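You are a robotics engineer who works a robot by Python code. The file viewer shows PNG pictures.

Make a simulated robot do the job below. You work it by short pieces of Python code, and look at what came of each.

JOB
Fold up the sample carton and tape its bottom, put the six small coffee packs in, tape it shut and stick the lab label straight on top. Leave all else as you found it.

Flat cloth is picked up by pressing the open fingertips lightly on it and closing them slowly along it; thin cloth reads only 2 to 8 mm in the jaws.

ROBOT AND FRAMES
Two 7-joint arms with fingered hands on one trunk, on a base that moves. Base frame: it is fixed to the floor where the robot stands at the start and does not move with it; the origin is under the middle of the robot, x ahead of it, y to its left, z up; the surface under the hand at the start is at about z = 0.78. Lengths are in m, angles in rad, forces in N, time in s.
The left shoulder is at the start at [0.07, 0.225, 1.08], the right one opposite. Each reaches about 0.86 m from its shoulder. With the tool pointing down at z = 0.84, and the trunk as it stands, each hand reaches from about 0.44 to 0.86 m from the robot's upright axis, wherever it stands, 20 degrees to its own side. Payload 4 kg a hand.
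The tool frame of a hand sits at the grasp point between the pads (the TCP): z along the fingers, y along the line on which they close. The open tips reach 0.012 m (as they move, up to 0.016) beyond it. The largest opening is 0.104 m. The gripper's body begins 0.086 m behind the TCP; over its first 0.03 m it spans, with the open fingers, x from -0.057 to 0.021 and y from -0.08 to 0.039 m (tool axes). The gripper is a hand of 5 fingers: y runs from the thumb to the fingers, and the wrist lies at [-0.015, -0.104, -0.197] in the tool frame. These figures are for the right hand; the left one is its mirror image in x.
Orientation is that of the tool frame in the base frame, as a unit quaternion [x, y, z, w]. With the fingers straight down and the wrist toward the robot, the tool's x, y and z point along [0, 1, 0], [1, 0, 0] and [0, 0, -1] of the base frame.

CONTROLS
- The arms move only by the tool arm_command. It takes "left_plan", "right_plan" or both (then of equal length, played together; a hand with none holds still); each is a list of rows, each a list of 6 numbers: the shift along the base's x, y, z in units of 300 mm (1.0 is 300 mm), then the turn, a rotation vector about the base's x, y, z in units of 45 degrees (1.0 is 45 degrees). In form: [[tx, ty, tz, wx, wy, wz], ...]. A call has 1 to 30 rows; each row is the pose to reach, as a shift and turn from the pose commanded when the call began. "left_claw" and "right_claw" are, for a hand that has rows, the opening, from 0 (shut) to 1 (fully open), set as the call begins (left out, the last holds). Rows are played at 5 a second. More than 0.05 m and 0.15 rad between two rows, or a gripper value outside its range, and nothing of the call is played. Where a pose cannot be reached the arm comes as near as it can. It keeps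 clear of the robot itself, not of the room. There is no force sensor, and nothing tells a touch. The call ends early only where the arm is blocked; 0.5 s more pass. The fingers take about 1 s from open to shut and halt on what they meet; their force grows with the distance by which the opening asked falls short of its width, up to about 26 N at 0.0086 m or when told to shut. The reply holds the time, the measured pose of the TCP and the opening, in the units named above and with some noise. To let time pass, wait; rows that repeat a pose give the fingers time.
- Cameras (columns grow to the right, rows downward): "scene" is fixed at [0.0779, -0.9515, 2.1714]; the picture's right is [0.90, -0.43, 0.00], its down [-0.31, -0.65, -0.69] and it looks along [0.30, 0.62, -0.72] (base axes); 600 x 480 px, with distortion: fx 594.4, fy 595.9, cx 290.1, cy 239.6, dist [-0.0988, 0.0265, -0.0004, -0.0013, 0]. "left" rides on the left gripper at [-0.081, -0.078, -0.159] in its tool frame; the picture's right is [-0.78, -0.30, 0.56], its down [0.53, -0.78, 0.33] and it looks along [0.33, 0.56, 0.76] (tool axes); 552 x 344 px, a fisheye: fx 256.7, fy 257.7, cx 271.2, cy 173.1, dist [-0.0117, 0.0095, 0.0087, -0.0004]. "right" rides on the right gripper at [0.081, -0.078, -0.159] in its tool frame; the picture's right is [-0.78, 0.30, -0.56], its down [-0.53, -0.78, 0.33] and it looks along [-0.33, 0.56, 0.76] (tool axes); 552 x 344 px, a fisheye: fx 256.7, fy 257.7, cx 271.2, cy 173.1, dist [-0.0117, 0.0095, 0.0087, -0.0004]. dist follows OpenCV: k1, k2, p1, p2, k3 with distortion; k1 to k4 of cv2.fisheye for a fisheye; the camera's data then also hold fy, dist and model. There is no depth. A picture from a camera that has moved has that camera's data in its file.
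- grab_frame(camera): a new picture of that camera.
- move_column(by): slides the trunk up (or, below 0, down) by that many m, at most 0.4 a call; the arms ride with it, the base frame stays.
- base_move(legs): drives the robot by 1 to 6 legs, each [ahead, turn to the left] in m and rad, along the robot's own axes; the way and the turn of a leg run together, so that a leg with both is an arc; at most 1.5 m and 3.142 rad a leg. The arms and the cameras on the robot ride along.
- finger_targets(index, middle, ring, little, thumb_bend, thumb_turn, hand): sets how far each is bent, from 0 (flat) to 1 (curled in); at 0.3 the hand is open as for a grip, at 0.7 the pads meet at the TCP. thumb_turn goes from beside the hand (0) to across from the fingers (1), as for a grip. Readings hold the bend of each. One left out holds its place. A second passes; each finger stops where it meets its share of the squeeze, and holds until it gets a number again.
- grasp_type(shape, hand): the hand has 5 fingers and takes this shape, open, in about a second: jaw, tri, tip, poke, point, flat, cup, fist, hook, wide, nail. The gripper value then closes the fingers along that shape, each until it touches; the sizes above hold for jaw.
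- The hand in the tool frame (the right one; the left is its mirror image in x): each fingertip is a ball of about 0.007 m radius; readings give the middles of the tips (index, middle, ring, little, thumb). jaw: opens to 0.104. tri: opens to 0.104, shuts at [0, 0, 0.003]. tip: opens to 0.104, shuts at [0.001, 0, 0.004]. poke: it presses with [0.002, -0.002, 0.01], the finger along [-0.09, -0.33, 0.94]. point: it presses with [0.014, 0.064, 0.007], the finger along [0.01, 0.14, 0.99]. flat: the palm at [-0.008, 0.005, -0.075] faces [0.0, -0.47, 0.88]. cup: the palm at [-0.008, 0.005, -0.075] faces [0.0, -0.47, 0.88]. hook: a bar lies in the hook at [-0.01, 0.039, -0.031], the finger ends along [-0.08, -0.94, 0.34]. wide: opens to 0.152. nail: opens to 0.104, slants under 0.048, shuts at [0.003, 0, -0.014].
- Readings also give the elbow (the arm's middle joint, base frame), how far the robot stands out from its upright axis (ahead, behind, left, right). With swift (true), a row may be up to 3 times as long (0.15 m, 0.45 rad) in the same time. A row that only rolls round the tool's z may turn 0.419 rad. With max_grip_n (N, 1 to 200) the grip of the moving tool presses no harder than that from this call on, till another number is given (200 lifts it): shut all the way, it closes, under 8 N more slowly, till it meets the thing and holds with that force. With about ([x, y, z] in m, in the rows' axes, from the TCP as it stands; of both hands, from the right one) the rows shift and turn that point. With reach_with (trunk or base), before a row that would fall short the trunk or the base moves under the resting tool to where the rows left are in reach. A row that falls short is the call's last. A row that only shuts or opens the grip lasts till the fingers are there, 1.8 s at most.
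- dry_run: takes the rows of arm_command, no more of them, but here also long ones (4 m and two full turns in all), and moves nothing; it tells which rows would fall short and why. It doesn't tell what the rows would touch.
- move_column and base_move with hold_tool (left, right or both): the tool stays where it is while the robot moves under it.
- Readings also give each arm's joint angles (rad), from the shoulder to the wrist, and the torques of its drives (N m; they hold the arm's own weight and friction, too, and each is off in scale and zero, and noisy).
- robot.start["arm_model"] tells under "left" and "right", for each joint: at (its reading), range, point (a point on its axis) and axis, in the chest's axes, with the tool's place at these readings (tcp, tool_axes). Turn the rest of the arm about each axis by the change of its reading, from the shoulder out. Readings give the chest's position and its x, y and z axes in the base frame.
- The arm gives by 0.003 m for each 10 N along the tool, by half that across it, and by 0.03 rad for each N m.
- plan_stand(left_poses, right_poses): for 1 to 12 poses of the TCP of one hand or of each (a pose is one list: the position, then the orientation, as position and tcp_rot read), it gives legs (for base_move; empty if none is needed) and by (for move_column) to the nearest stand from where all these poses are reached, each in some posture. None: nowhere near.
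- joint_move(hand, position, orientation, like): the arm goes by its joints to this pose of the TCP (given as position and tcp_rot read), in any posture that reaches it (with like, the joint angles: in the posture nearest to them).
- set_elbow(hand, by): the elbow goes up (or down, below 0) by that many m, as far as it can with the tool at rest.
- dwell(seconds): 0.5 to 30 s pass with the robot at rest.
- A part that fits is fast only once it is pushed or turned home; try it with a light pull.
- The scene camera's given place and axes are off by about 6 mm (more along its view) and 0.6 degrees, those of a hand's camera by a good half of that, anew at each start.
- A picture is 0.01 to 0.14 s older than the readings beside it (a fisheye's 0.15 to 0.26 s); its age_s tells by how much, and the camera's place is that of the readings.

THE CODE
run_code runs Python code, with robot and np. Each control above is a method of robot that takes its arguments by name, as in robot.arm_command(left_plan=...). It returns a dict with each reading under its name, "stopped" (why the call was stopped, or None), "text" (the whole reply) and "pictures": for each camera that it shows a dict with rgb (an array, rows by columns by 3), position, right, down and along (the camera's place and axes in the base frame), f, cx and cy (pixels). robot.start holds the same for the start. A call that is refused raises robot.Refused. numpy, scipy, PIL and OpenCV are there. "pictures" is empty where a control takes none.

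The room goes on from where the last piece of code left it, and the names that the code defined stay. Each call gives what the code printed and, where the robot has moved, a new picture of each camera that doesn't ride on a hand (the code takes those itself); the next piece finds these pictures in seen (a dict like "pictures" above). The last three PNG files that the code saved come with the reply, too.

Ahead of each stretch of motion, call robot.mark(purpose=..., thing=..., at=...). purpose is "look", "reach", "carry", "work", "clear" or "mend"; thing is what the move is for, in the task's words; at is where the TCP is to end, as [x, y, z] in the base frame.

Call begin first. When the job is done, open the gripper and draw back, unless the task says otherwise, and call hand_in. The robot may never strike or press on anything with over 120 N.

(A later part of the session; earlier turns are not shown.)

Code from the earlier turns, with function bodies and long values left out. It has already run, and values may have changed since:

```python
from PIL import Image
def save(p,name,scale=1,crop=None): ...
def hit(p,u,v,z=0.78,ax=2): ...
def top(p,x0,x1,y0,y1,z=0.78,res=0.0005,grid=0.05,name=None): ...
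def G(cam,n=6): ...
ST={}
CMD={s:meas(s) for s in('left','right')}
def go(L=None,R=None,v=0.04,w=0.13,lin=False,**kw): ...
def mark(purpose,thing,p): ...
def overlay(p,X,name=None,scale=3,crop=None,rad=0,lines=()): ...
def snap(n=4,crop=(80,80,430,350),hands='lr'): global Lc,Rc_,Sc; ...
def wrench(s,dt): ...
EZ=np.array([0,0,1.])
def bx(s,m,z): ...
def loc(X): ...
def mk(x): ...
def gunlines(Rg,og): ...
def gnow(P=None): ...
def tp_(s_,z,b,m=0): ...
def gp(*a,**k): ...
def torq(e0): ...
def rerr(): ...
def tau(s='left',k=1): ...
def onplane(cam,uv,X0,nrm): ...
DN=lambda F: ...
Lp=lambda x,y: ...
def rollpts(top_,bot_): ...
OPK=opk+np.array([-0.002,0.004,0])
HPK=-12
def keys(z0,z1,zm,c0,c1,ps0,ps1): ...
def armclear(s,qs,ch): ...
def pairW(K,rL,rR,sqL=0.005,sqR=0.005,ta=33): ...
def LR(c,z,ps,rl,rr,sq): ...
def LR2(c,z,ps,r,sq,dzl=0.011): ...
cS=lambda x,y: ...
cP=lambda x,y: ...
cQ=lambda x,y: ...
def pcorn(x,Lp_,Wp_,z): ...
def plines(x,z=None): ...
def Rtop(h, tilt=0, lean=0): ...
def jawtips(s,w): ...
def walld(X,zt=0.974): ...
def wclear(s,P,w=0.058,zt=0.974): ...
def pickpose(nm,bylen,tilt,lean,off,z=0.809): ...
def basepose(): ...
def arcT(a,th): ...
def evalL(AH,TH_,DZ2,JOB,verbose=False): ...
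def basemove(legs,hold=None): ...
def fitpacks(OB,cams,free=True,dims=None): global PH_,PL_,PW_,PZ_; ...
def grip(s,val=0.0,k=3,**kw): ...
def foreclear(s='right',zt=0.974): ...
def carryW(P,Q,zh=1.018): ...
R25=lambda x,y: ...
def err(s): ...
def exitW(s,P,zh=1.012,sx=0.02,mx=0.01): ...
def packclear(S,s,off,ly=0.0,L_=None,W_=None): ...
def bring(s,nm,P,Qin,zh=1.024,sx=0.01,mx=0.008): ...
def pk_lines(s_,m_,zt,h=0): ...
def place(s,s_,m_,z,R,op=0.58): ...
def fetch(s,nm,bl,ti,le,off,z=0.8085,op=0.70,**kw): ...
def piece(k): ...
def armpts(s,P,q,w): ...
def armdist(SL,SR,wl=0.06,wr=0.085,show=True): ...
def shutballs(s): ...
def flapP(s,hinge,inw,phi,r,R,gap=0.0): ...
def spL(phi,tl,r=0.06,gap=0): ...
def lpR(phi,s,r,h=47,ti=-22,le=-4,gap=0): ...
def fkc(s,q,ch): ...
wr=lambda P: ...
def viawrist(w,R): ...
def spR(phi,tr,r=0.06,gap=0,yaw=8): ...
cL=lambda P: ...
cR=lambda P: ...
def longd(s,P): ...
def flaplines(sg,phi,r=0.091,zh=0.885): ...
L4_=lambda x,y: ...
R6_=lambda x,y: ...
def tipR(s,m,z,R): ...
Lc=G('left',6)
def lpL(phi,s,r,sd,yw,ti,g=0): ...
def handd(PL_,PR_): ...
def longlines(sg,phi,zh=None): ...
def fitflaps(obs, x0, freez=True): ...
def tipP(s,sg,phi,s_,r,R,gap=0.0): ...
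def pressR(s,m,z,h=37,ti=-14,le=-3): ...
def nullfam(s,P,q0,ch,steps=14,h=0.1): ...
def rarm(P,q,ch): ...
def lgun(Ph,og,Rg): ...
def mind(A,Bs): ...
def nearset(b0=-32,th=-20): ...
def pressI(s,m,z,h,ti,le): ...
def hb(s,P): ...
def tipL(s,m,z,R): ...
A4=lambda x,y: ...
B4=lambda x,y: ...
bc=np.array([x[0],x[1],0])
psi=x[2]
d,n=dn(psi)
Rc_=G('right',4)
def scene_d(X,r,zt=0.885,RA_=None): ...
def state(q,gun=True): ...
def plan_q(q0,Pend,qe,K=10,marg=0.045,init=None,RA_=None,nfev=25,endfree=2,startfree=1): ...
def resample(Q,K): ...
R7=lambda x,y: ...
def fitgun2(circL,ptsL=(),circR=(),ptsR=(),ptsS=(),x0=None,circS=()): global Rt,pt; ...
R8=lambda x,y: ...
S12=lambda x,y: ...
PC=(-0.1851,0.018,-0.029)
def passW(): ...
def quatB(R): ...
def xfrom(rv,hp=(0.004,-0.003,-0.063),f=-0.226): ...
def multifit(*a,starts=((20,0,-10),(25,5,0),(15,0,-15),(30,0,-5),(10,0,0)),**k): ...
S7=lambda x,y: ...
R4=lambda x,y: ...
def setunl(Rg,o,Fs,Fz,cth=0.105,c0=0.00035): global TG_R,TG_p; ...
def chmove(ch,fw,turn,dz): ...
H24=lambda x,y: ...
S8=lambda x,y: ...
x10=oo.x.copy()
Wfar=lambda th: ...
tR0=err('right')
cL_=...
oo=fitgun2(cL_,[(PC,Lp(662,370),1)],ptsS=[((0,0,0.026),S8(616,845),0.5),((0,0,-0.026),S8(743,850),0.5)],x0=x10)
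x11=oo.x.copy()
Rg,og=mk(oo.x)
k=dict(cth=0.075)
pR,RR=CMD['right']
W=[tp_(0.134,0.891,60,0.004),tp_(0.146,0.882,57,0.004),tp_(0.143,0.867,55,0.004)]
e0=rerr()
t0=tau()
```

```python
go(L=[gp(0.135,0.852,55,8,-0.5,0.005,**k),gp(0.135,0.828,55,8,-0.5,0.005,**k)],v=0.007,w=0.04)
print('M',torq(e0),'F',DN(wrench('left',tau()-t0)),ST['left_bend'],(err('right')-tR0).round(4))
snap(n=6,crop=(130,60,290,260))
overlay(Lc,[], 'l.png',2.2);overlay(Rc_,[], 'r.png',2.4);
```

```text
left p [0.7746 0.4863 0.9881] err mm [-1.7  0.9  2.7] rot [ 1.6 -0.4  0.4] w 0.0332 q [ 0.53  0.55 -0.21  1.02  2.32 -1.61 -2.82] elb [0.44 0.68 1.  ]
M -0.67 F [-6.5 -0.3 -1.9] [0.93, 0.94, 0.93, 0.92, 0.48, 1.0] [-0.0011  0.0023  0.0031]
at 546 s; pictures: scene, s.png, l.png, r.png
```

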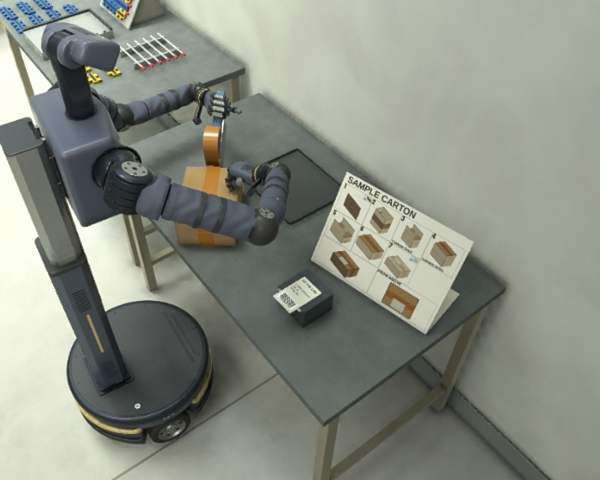

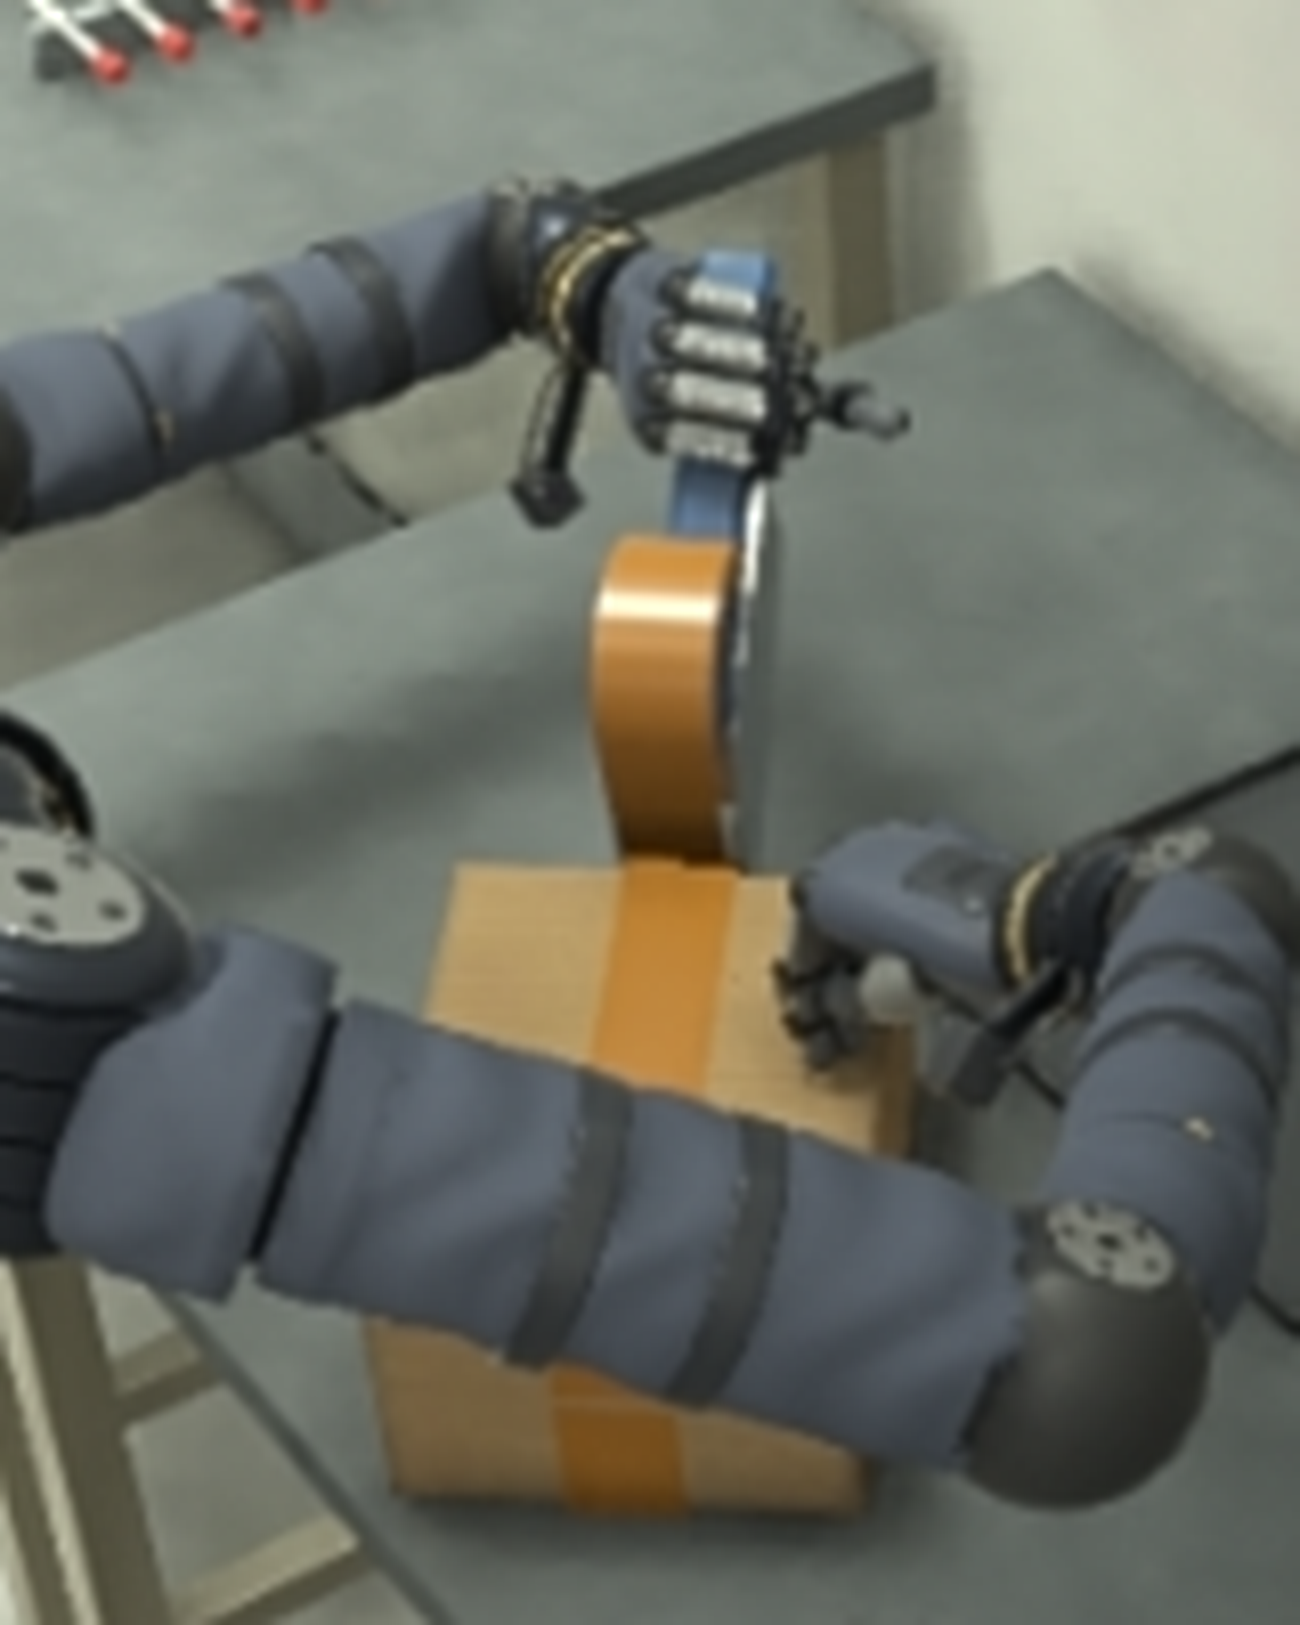

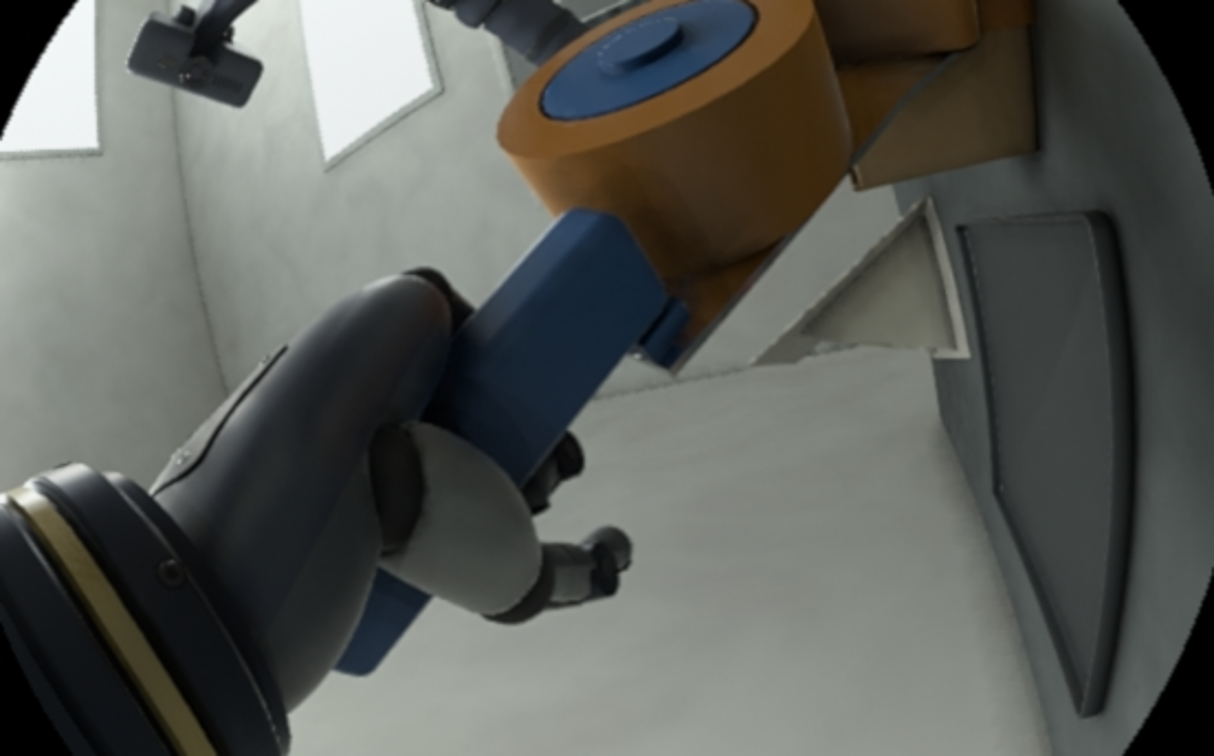

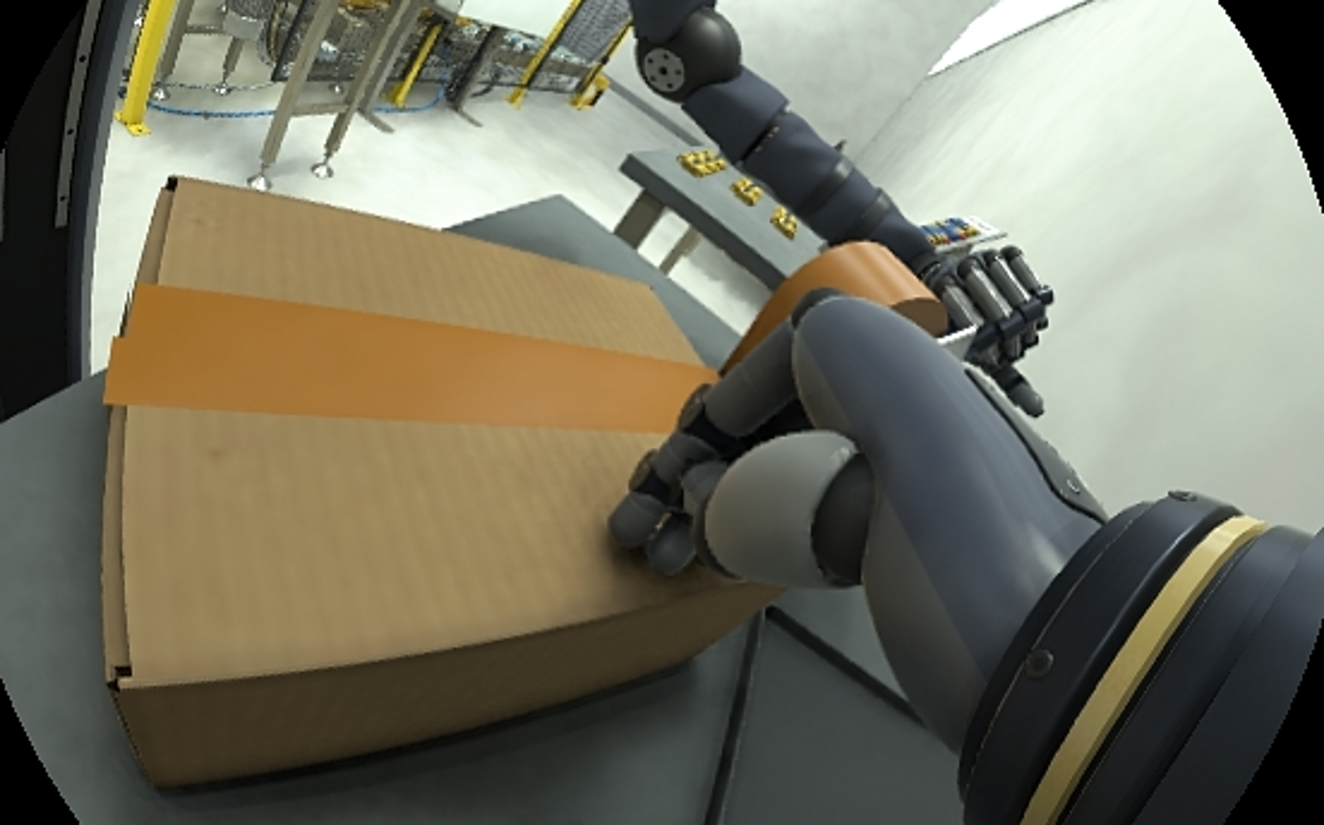

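```python
cL_=rollpts([(497,135),(518,157),(600,148),(690,112),(765,62),(812,8),(545,70),(600,25),(650,2)],[(690,270),(755,252),(812,212),(850,160)])
oo=fitgun2(cL_,[(PC,Lp(675,376),1)],x0=x11);x12=oo.x.copy();Rg,og=mk(oo.x)
print('wall corner',loc(hit(Lc,*Lp(1036,150),0.782)))
setunl(Rg,og,6.0,0,cth=0.075);lo=loc(og)
W=[gp(lo[0],lo[2]+0.001,42,6.5,0,0.005,**k),gp(lo[0]+0.001,lo[2]+0.002,33,6.5,0,0.005,**k),gp(lo[0]+0.004,lo[2]+0.003,25,6.5,0,0.005,**k)]
mark('work','tape on the carton top: cut it at the far wall',W[-1][0])
go(L=W,v=0.018,w=0.075)
print('M',torq(e0),'F',DN(wrench('left',tau()-t0)),ST['left_bend'],(err('right')-tR0).round(4))
snap(n=6,crop=(130,60,290,260))
overlay(Lc,[], 'l.png',2.2);overlay(Rc_,[], 'r.png',2.4);
```

```text
[-0.2151  0.0867 -0.0235] [  7.6  10.6 -31.9] rms mm 0.46 roller [0.1376 0.0128 0.8234] lean 53.8 axis [ 0.065  0.998 -0.003]
wall corner [ 0.1249 -0.0863  0.782 ]
th 4.0 unloaded [0.1251 0.0128 0.8348]
left p [0.7156 0.4183 1.0456] err mm [-3.4  0.4  4.8] rot [ 1.5 -0.5  0.6] w 0.0337 q [ 0.37  0.72 -0.25  1.75  2.04 -1.19 -2.66] elb [0.39 0.74 1.01]
M -0.69 F [-5.3 -1.1 -6. ] [0.93, 0.94, 0.93, 0.92, 0.48, 1.0] [-0.0013  0.0004  0.0024]
at 547 s; pictures: scene, s.png, l.png, r.png
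```

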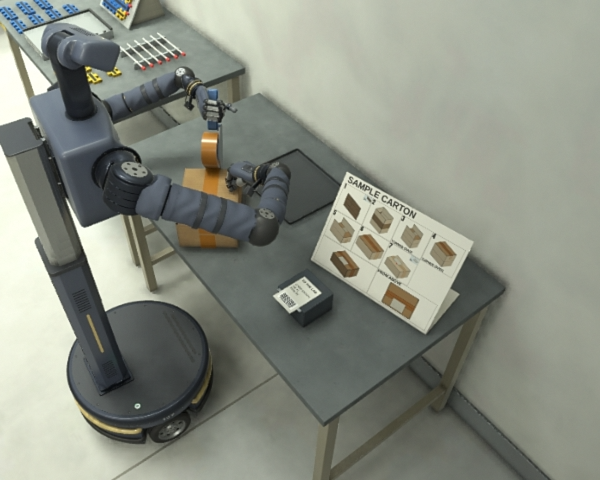

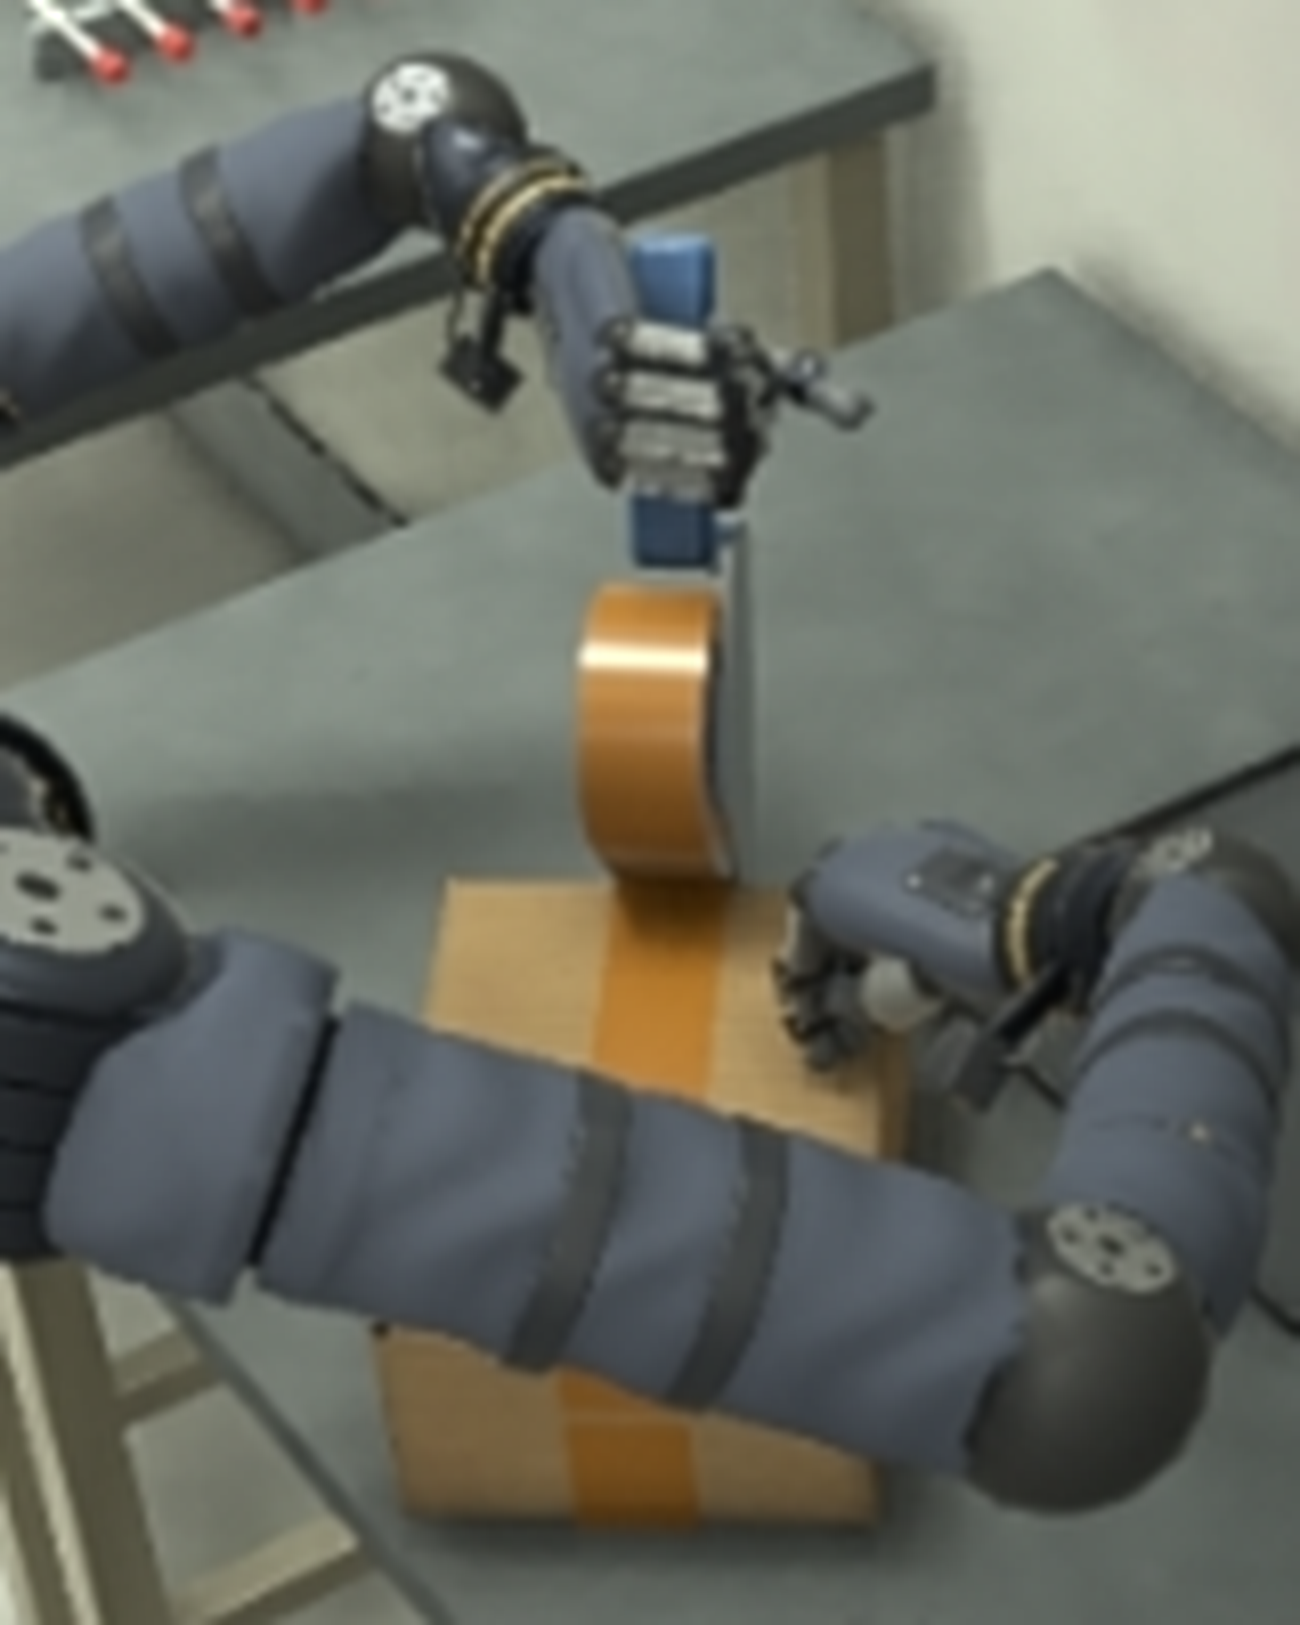

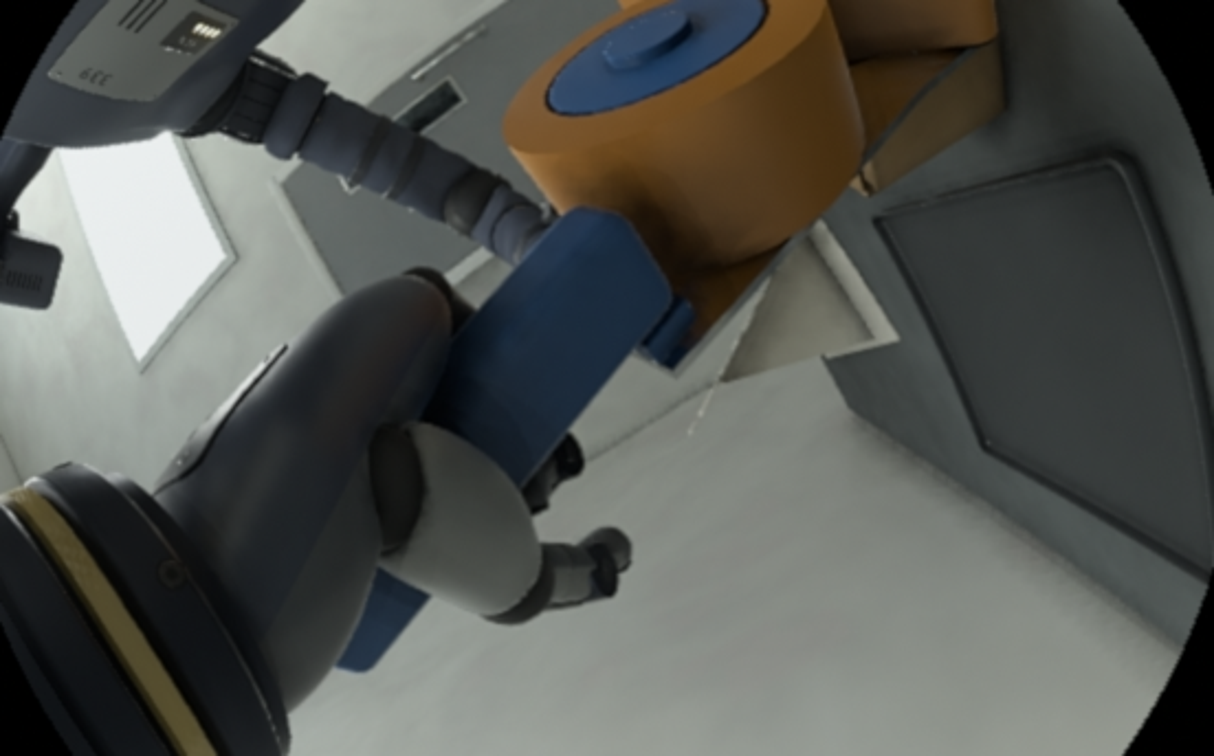

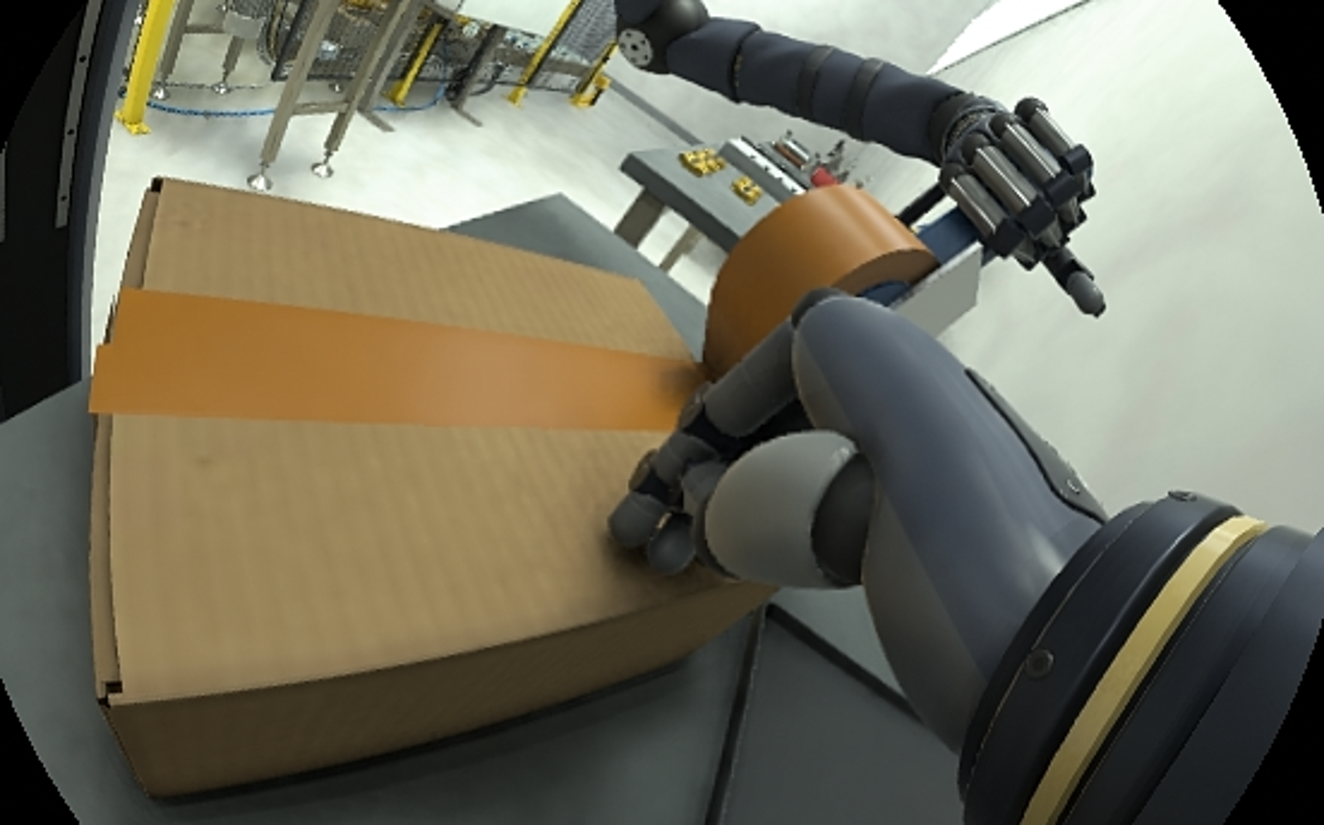

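```python
W=[tp_(0.162,0.834,29,0.008),tp_(0.172,0.875,29,0.012),tp_(0.168,0.925,26,0.018)]
mark('clear','tape gun',W[-1][0])
pR,RR=CMD['right']
go(L=W,v=0.022)
snap(n=6,crop=(130,40,290,260))
overlay(Lc,[], 'l.png',2.2);overlay(Rc_,[], 'r.png',2.4);
print(OPK,HPK)
```

```text
left p [0.7254 0.4506 1.1396] err mm [-4.2 -0.7  0.9] rot [0.3 0.4 0.7] w 0.0336 q [ 0.56  0.81 -0.2   1.78  2.08 -1.28 -2.49] elb [0.42 0.76 1.05]
[0.5407 0.6521 0.811 ] -12
at 550 s; pictures: scene, s.png, l.png, r.png
```

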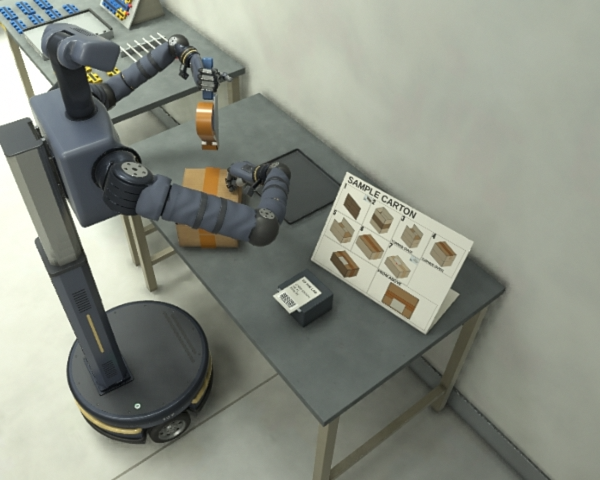

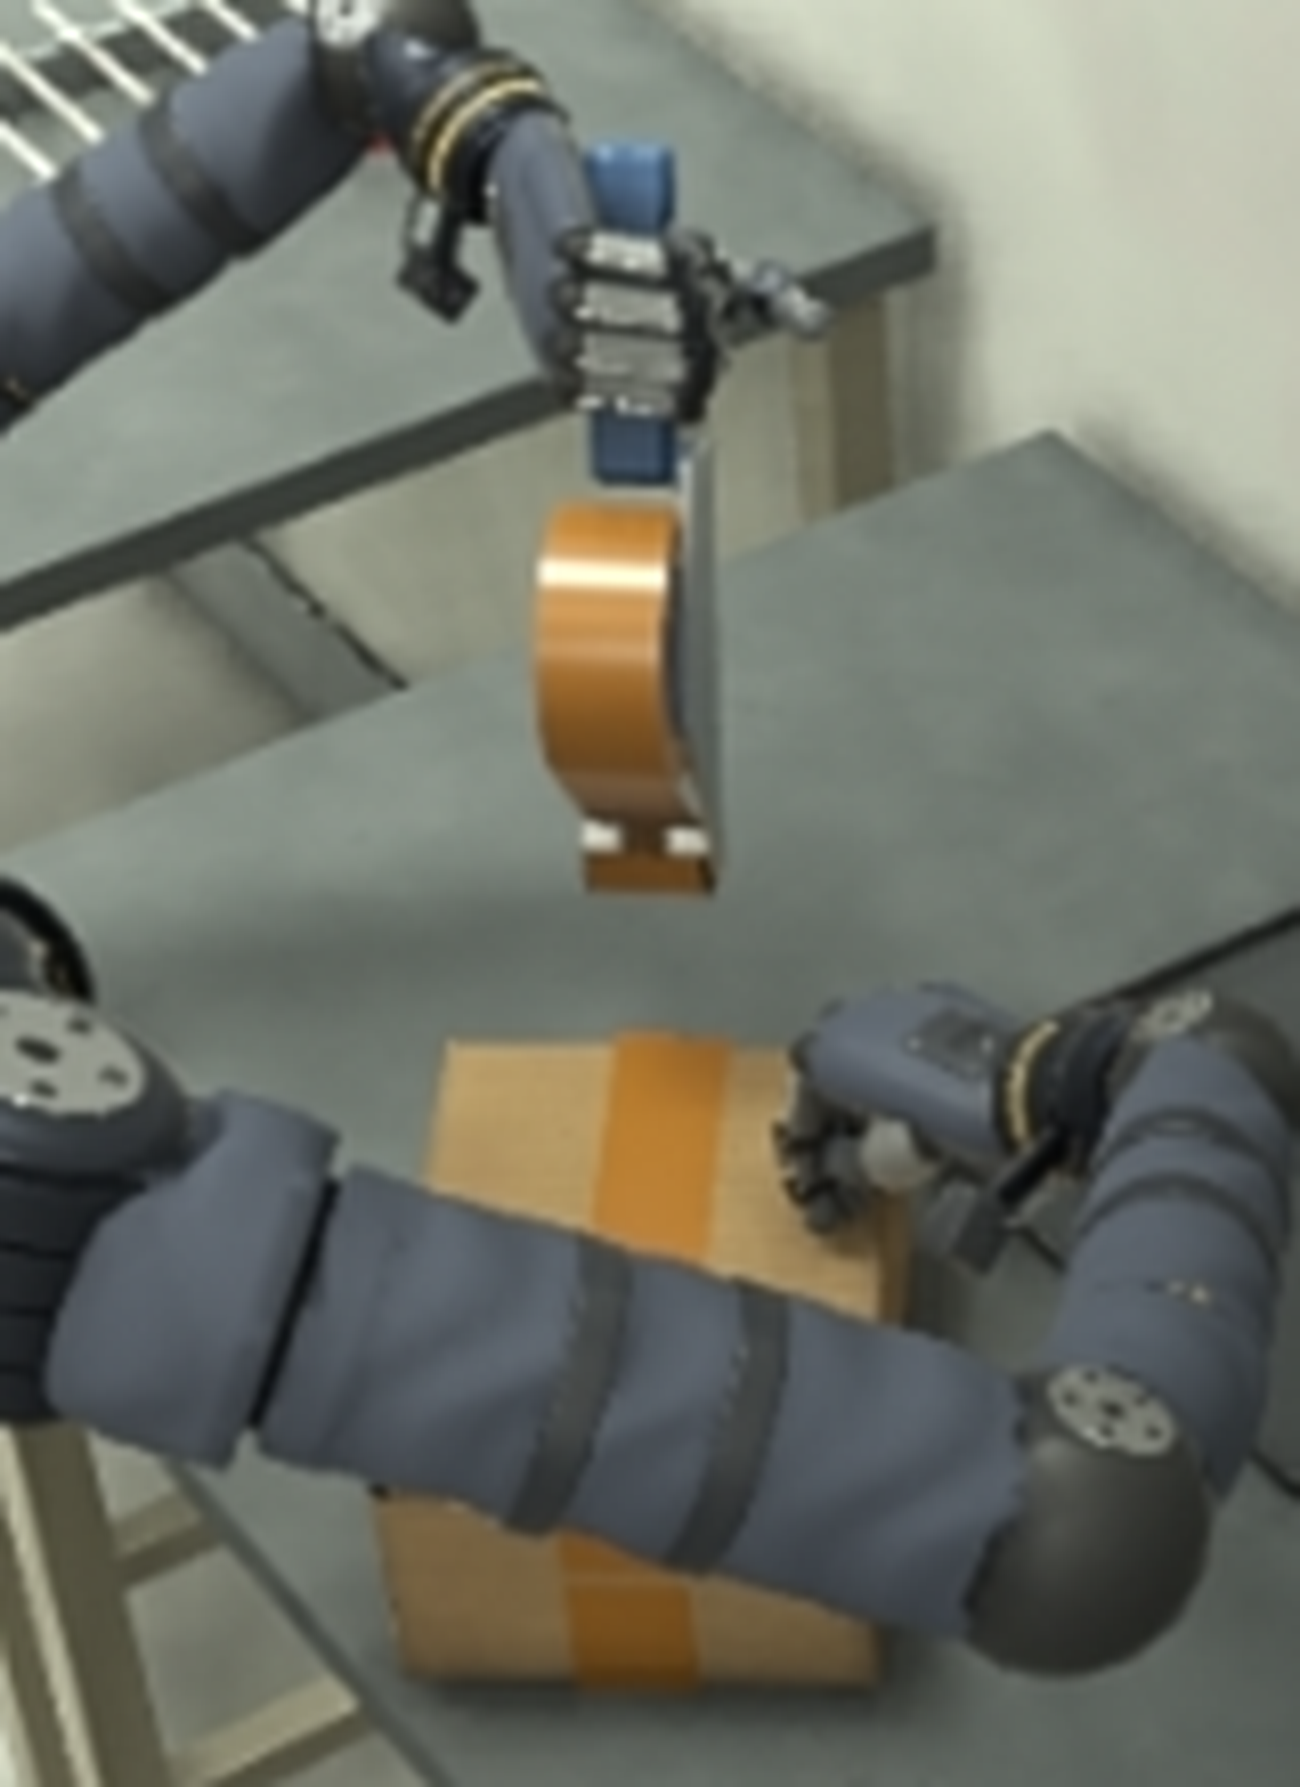

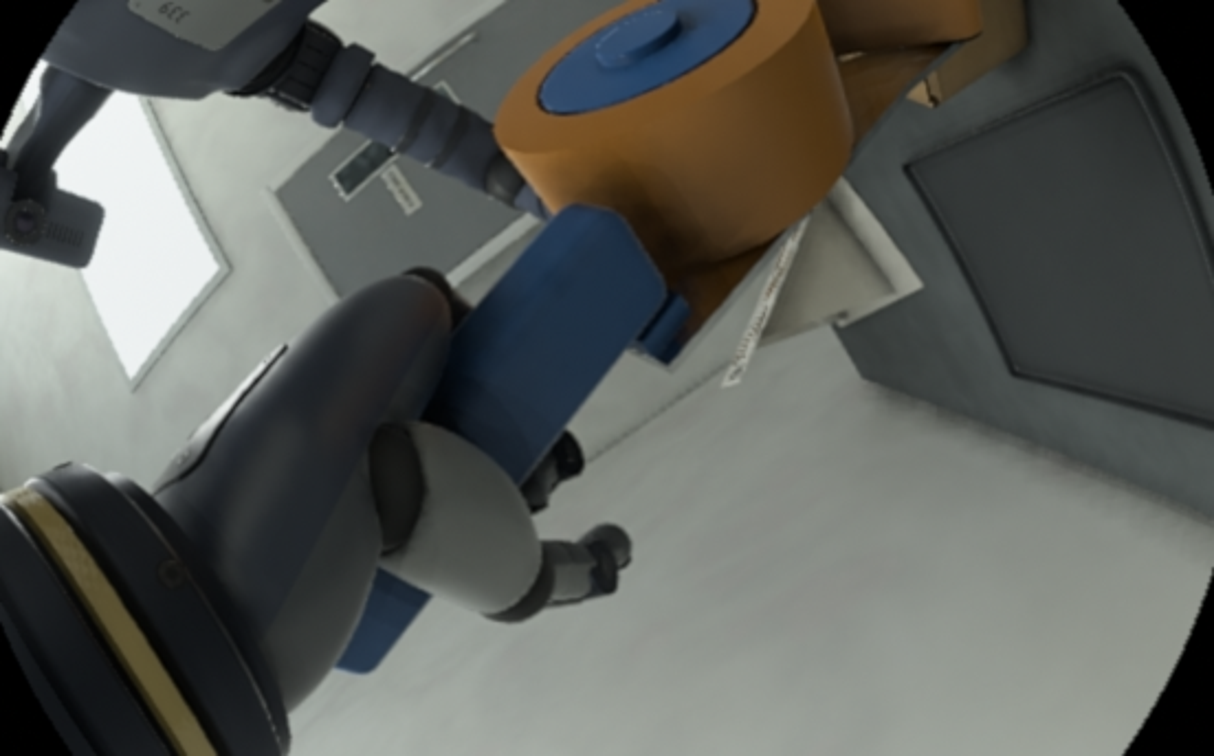

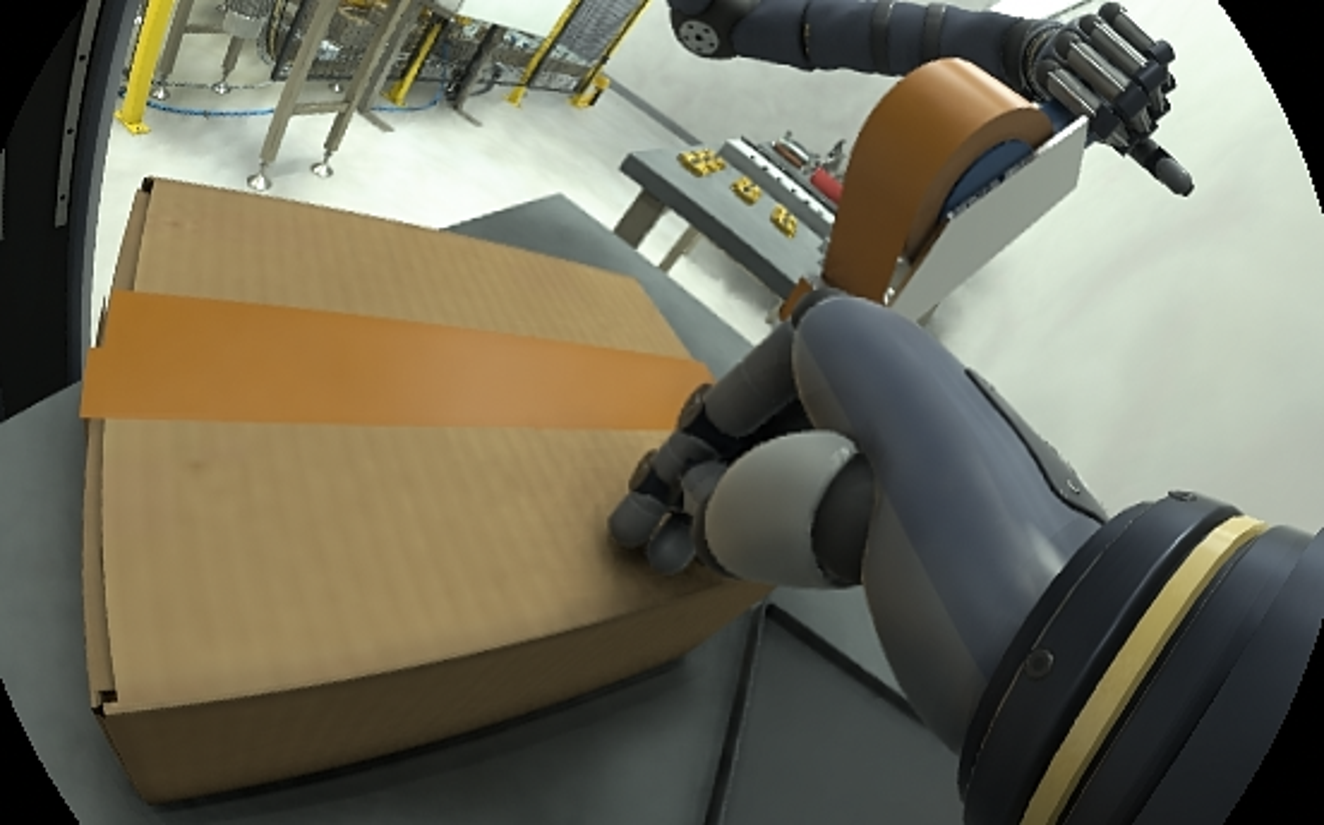

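```python
Sc=G('scene',16)
save(Sc,'s.png',16,(262,258,342,335))
save(Sc,'r.png',14,(325,240,430,325))
im=top(Sc,0.44,0.68,-0.28,-0.06,0.864,0.00025,0.02);Image.fromarray(im).save('l.png')
```

```text
at 550 s; pictures: s.png, r.png, l.png
```

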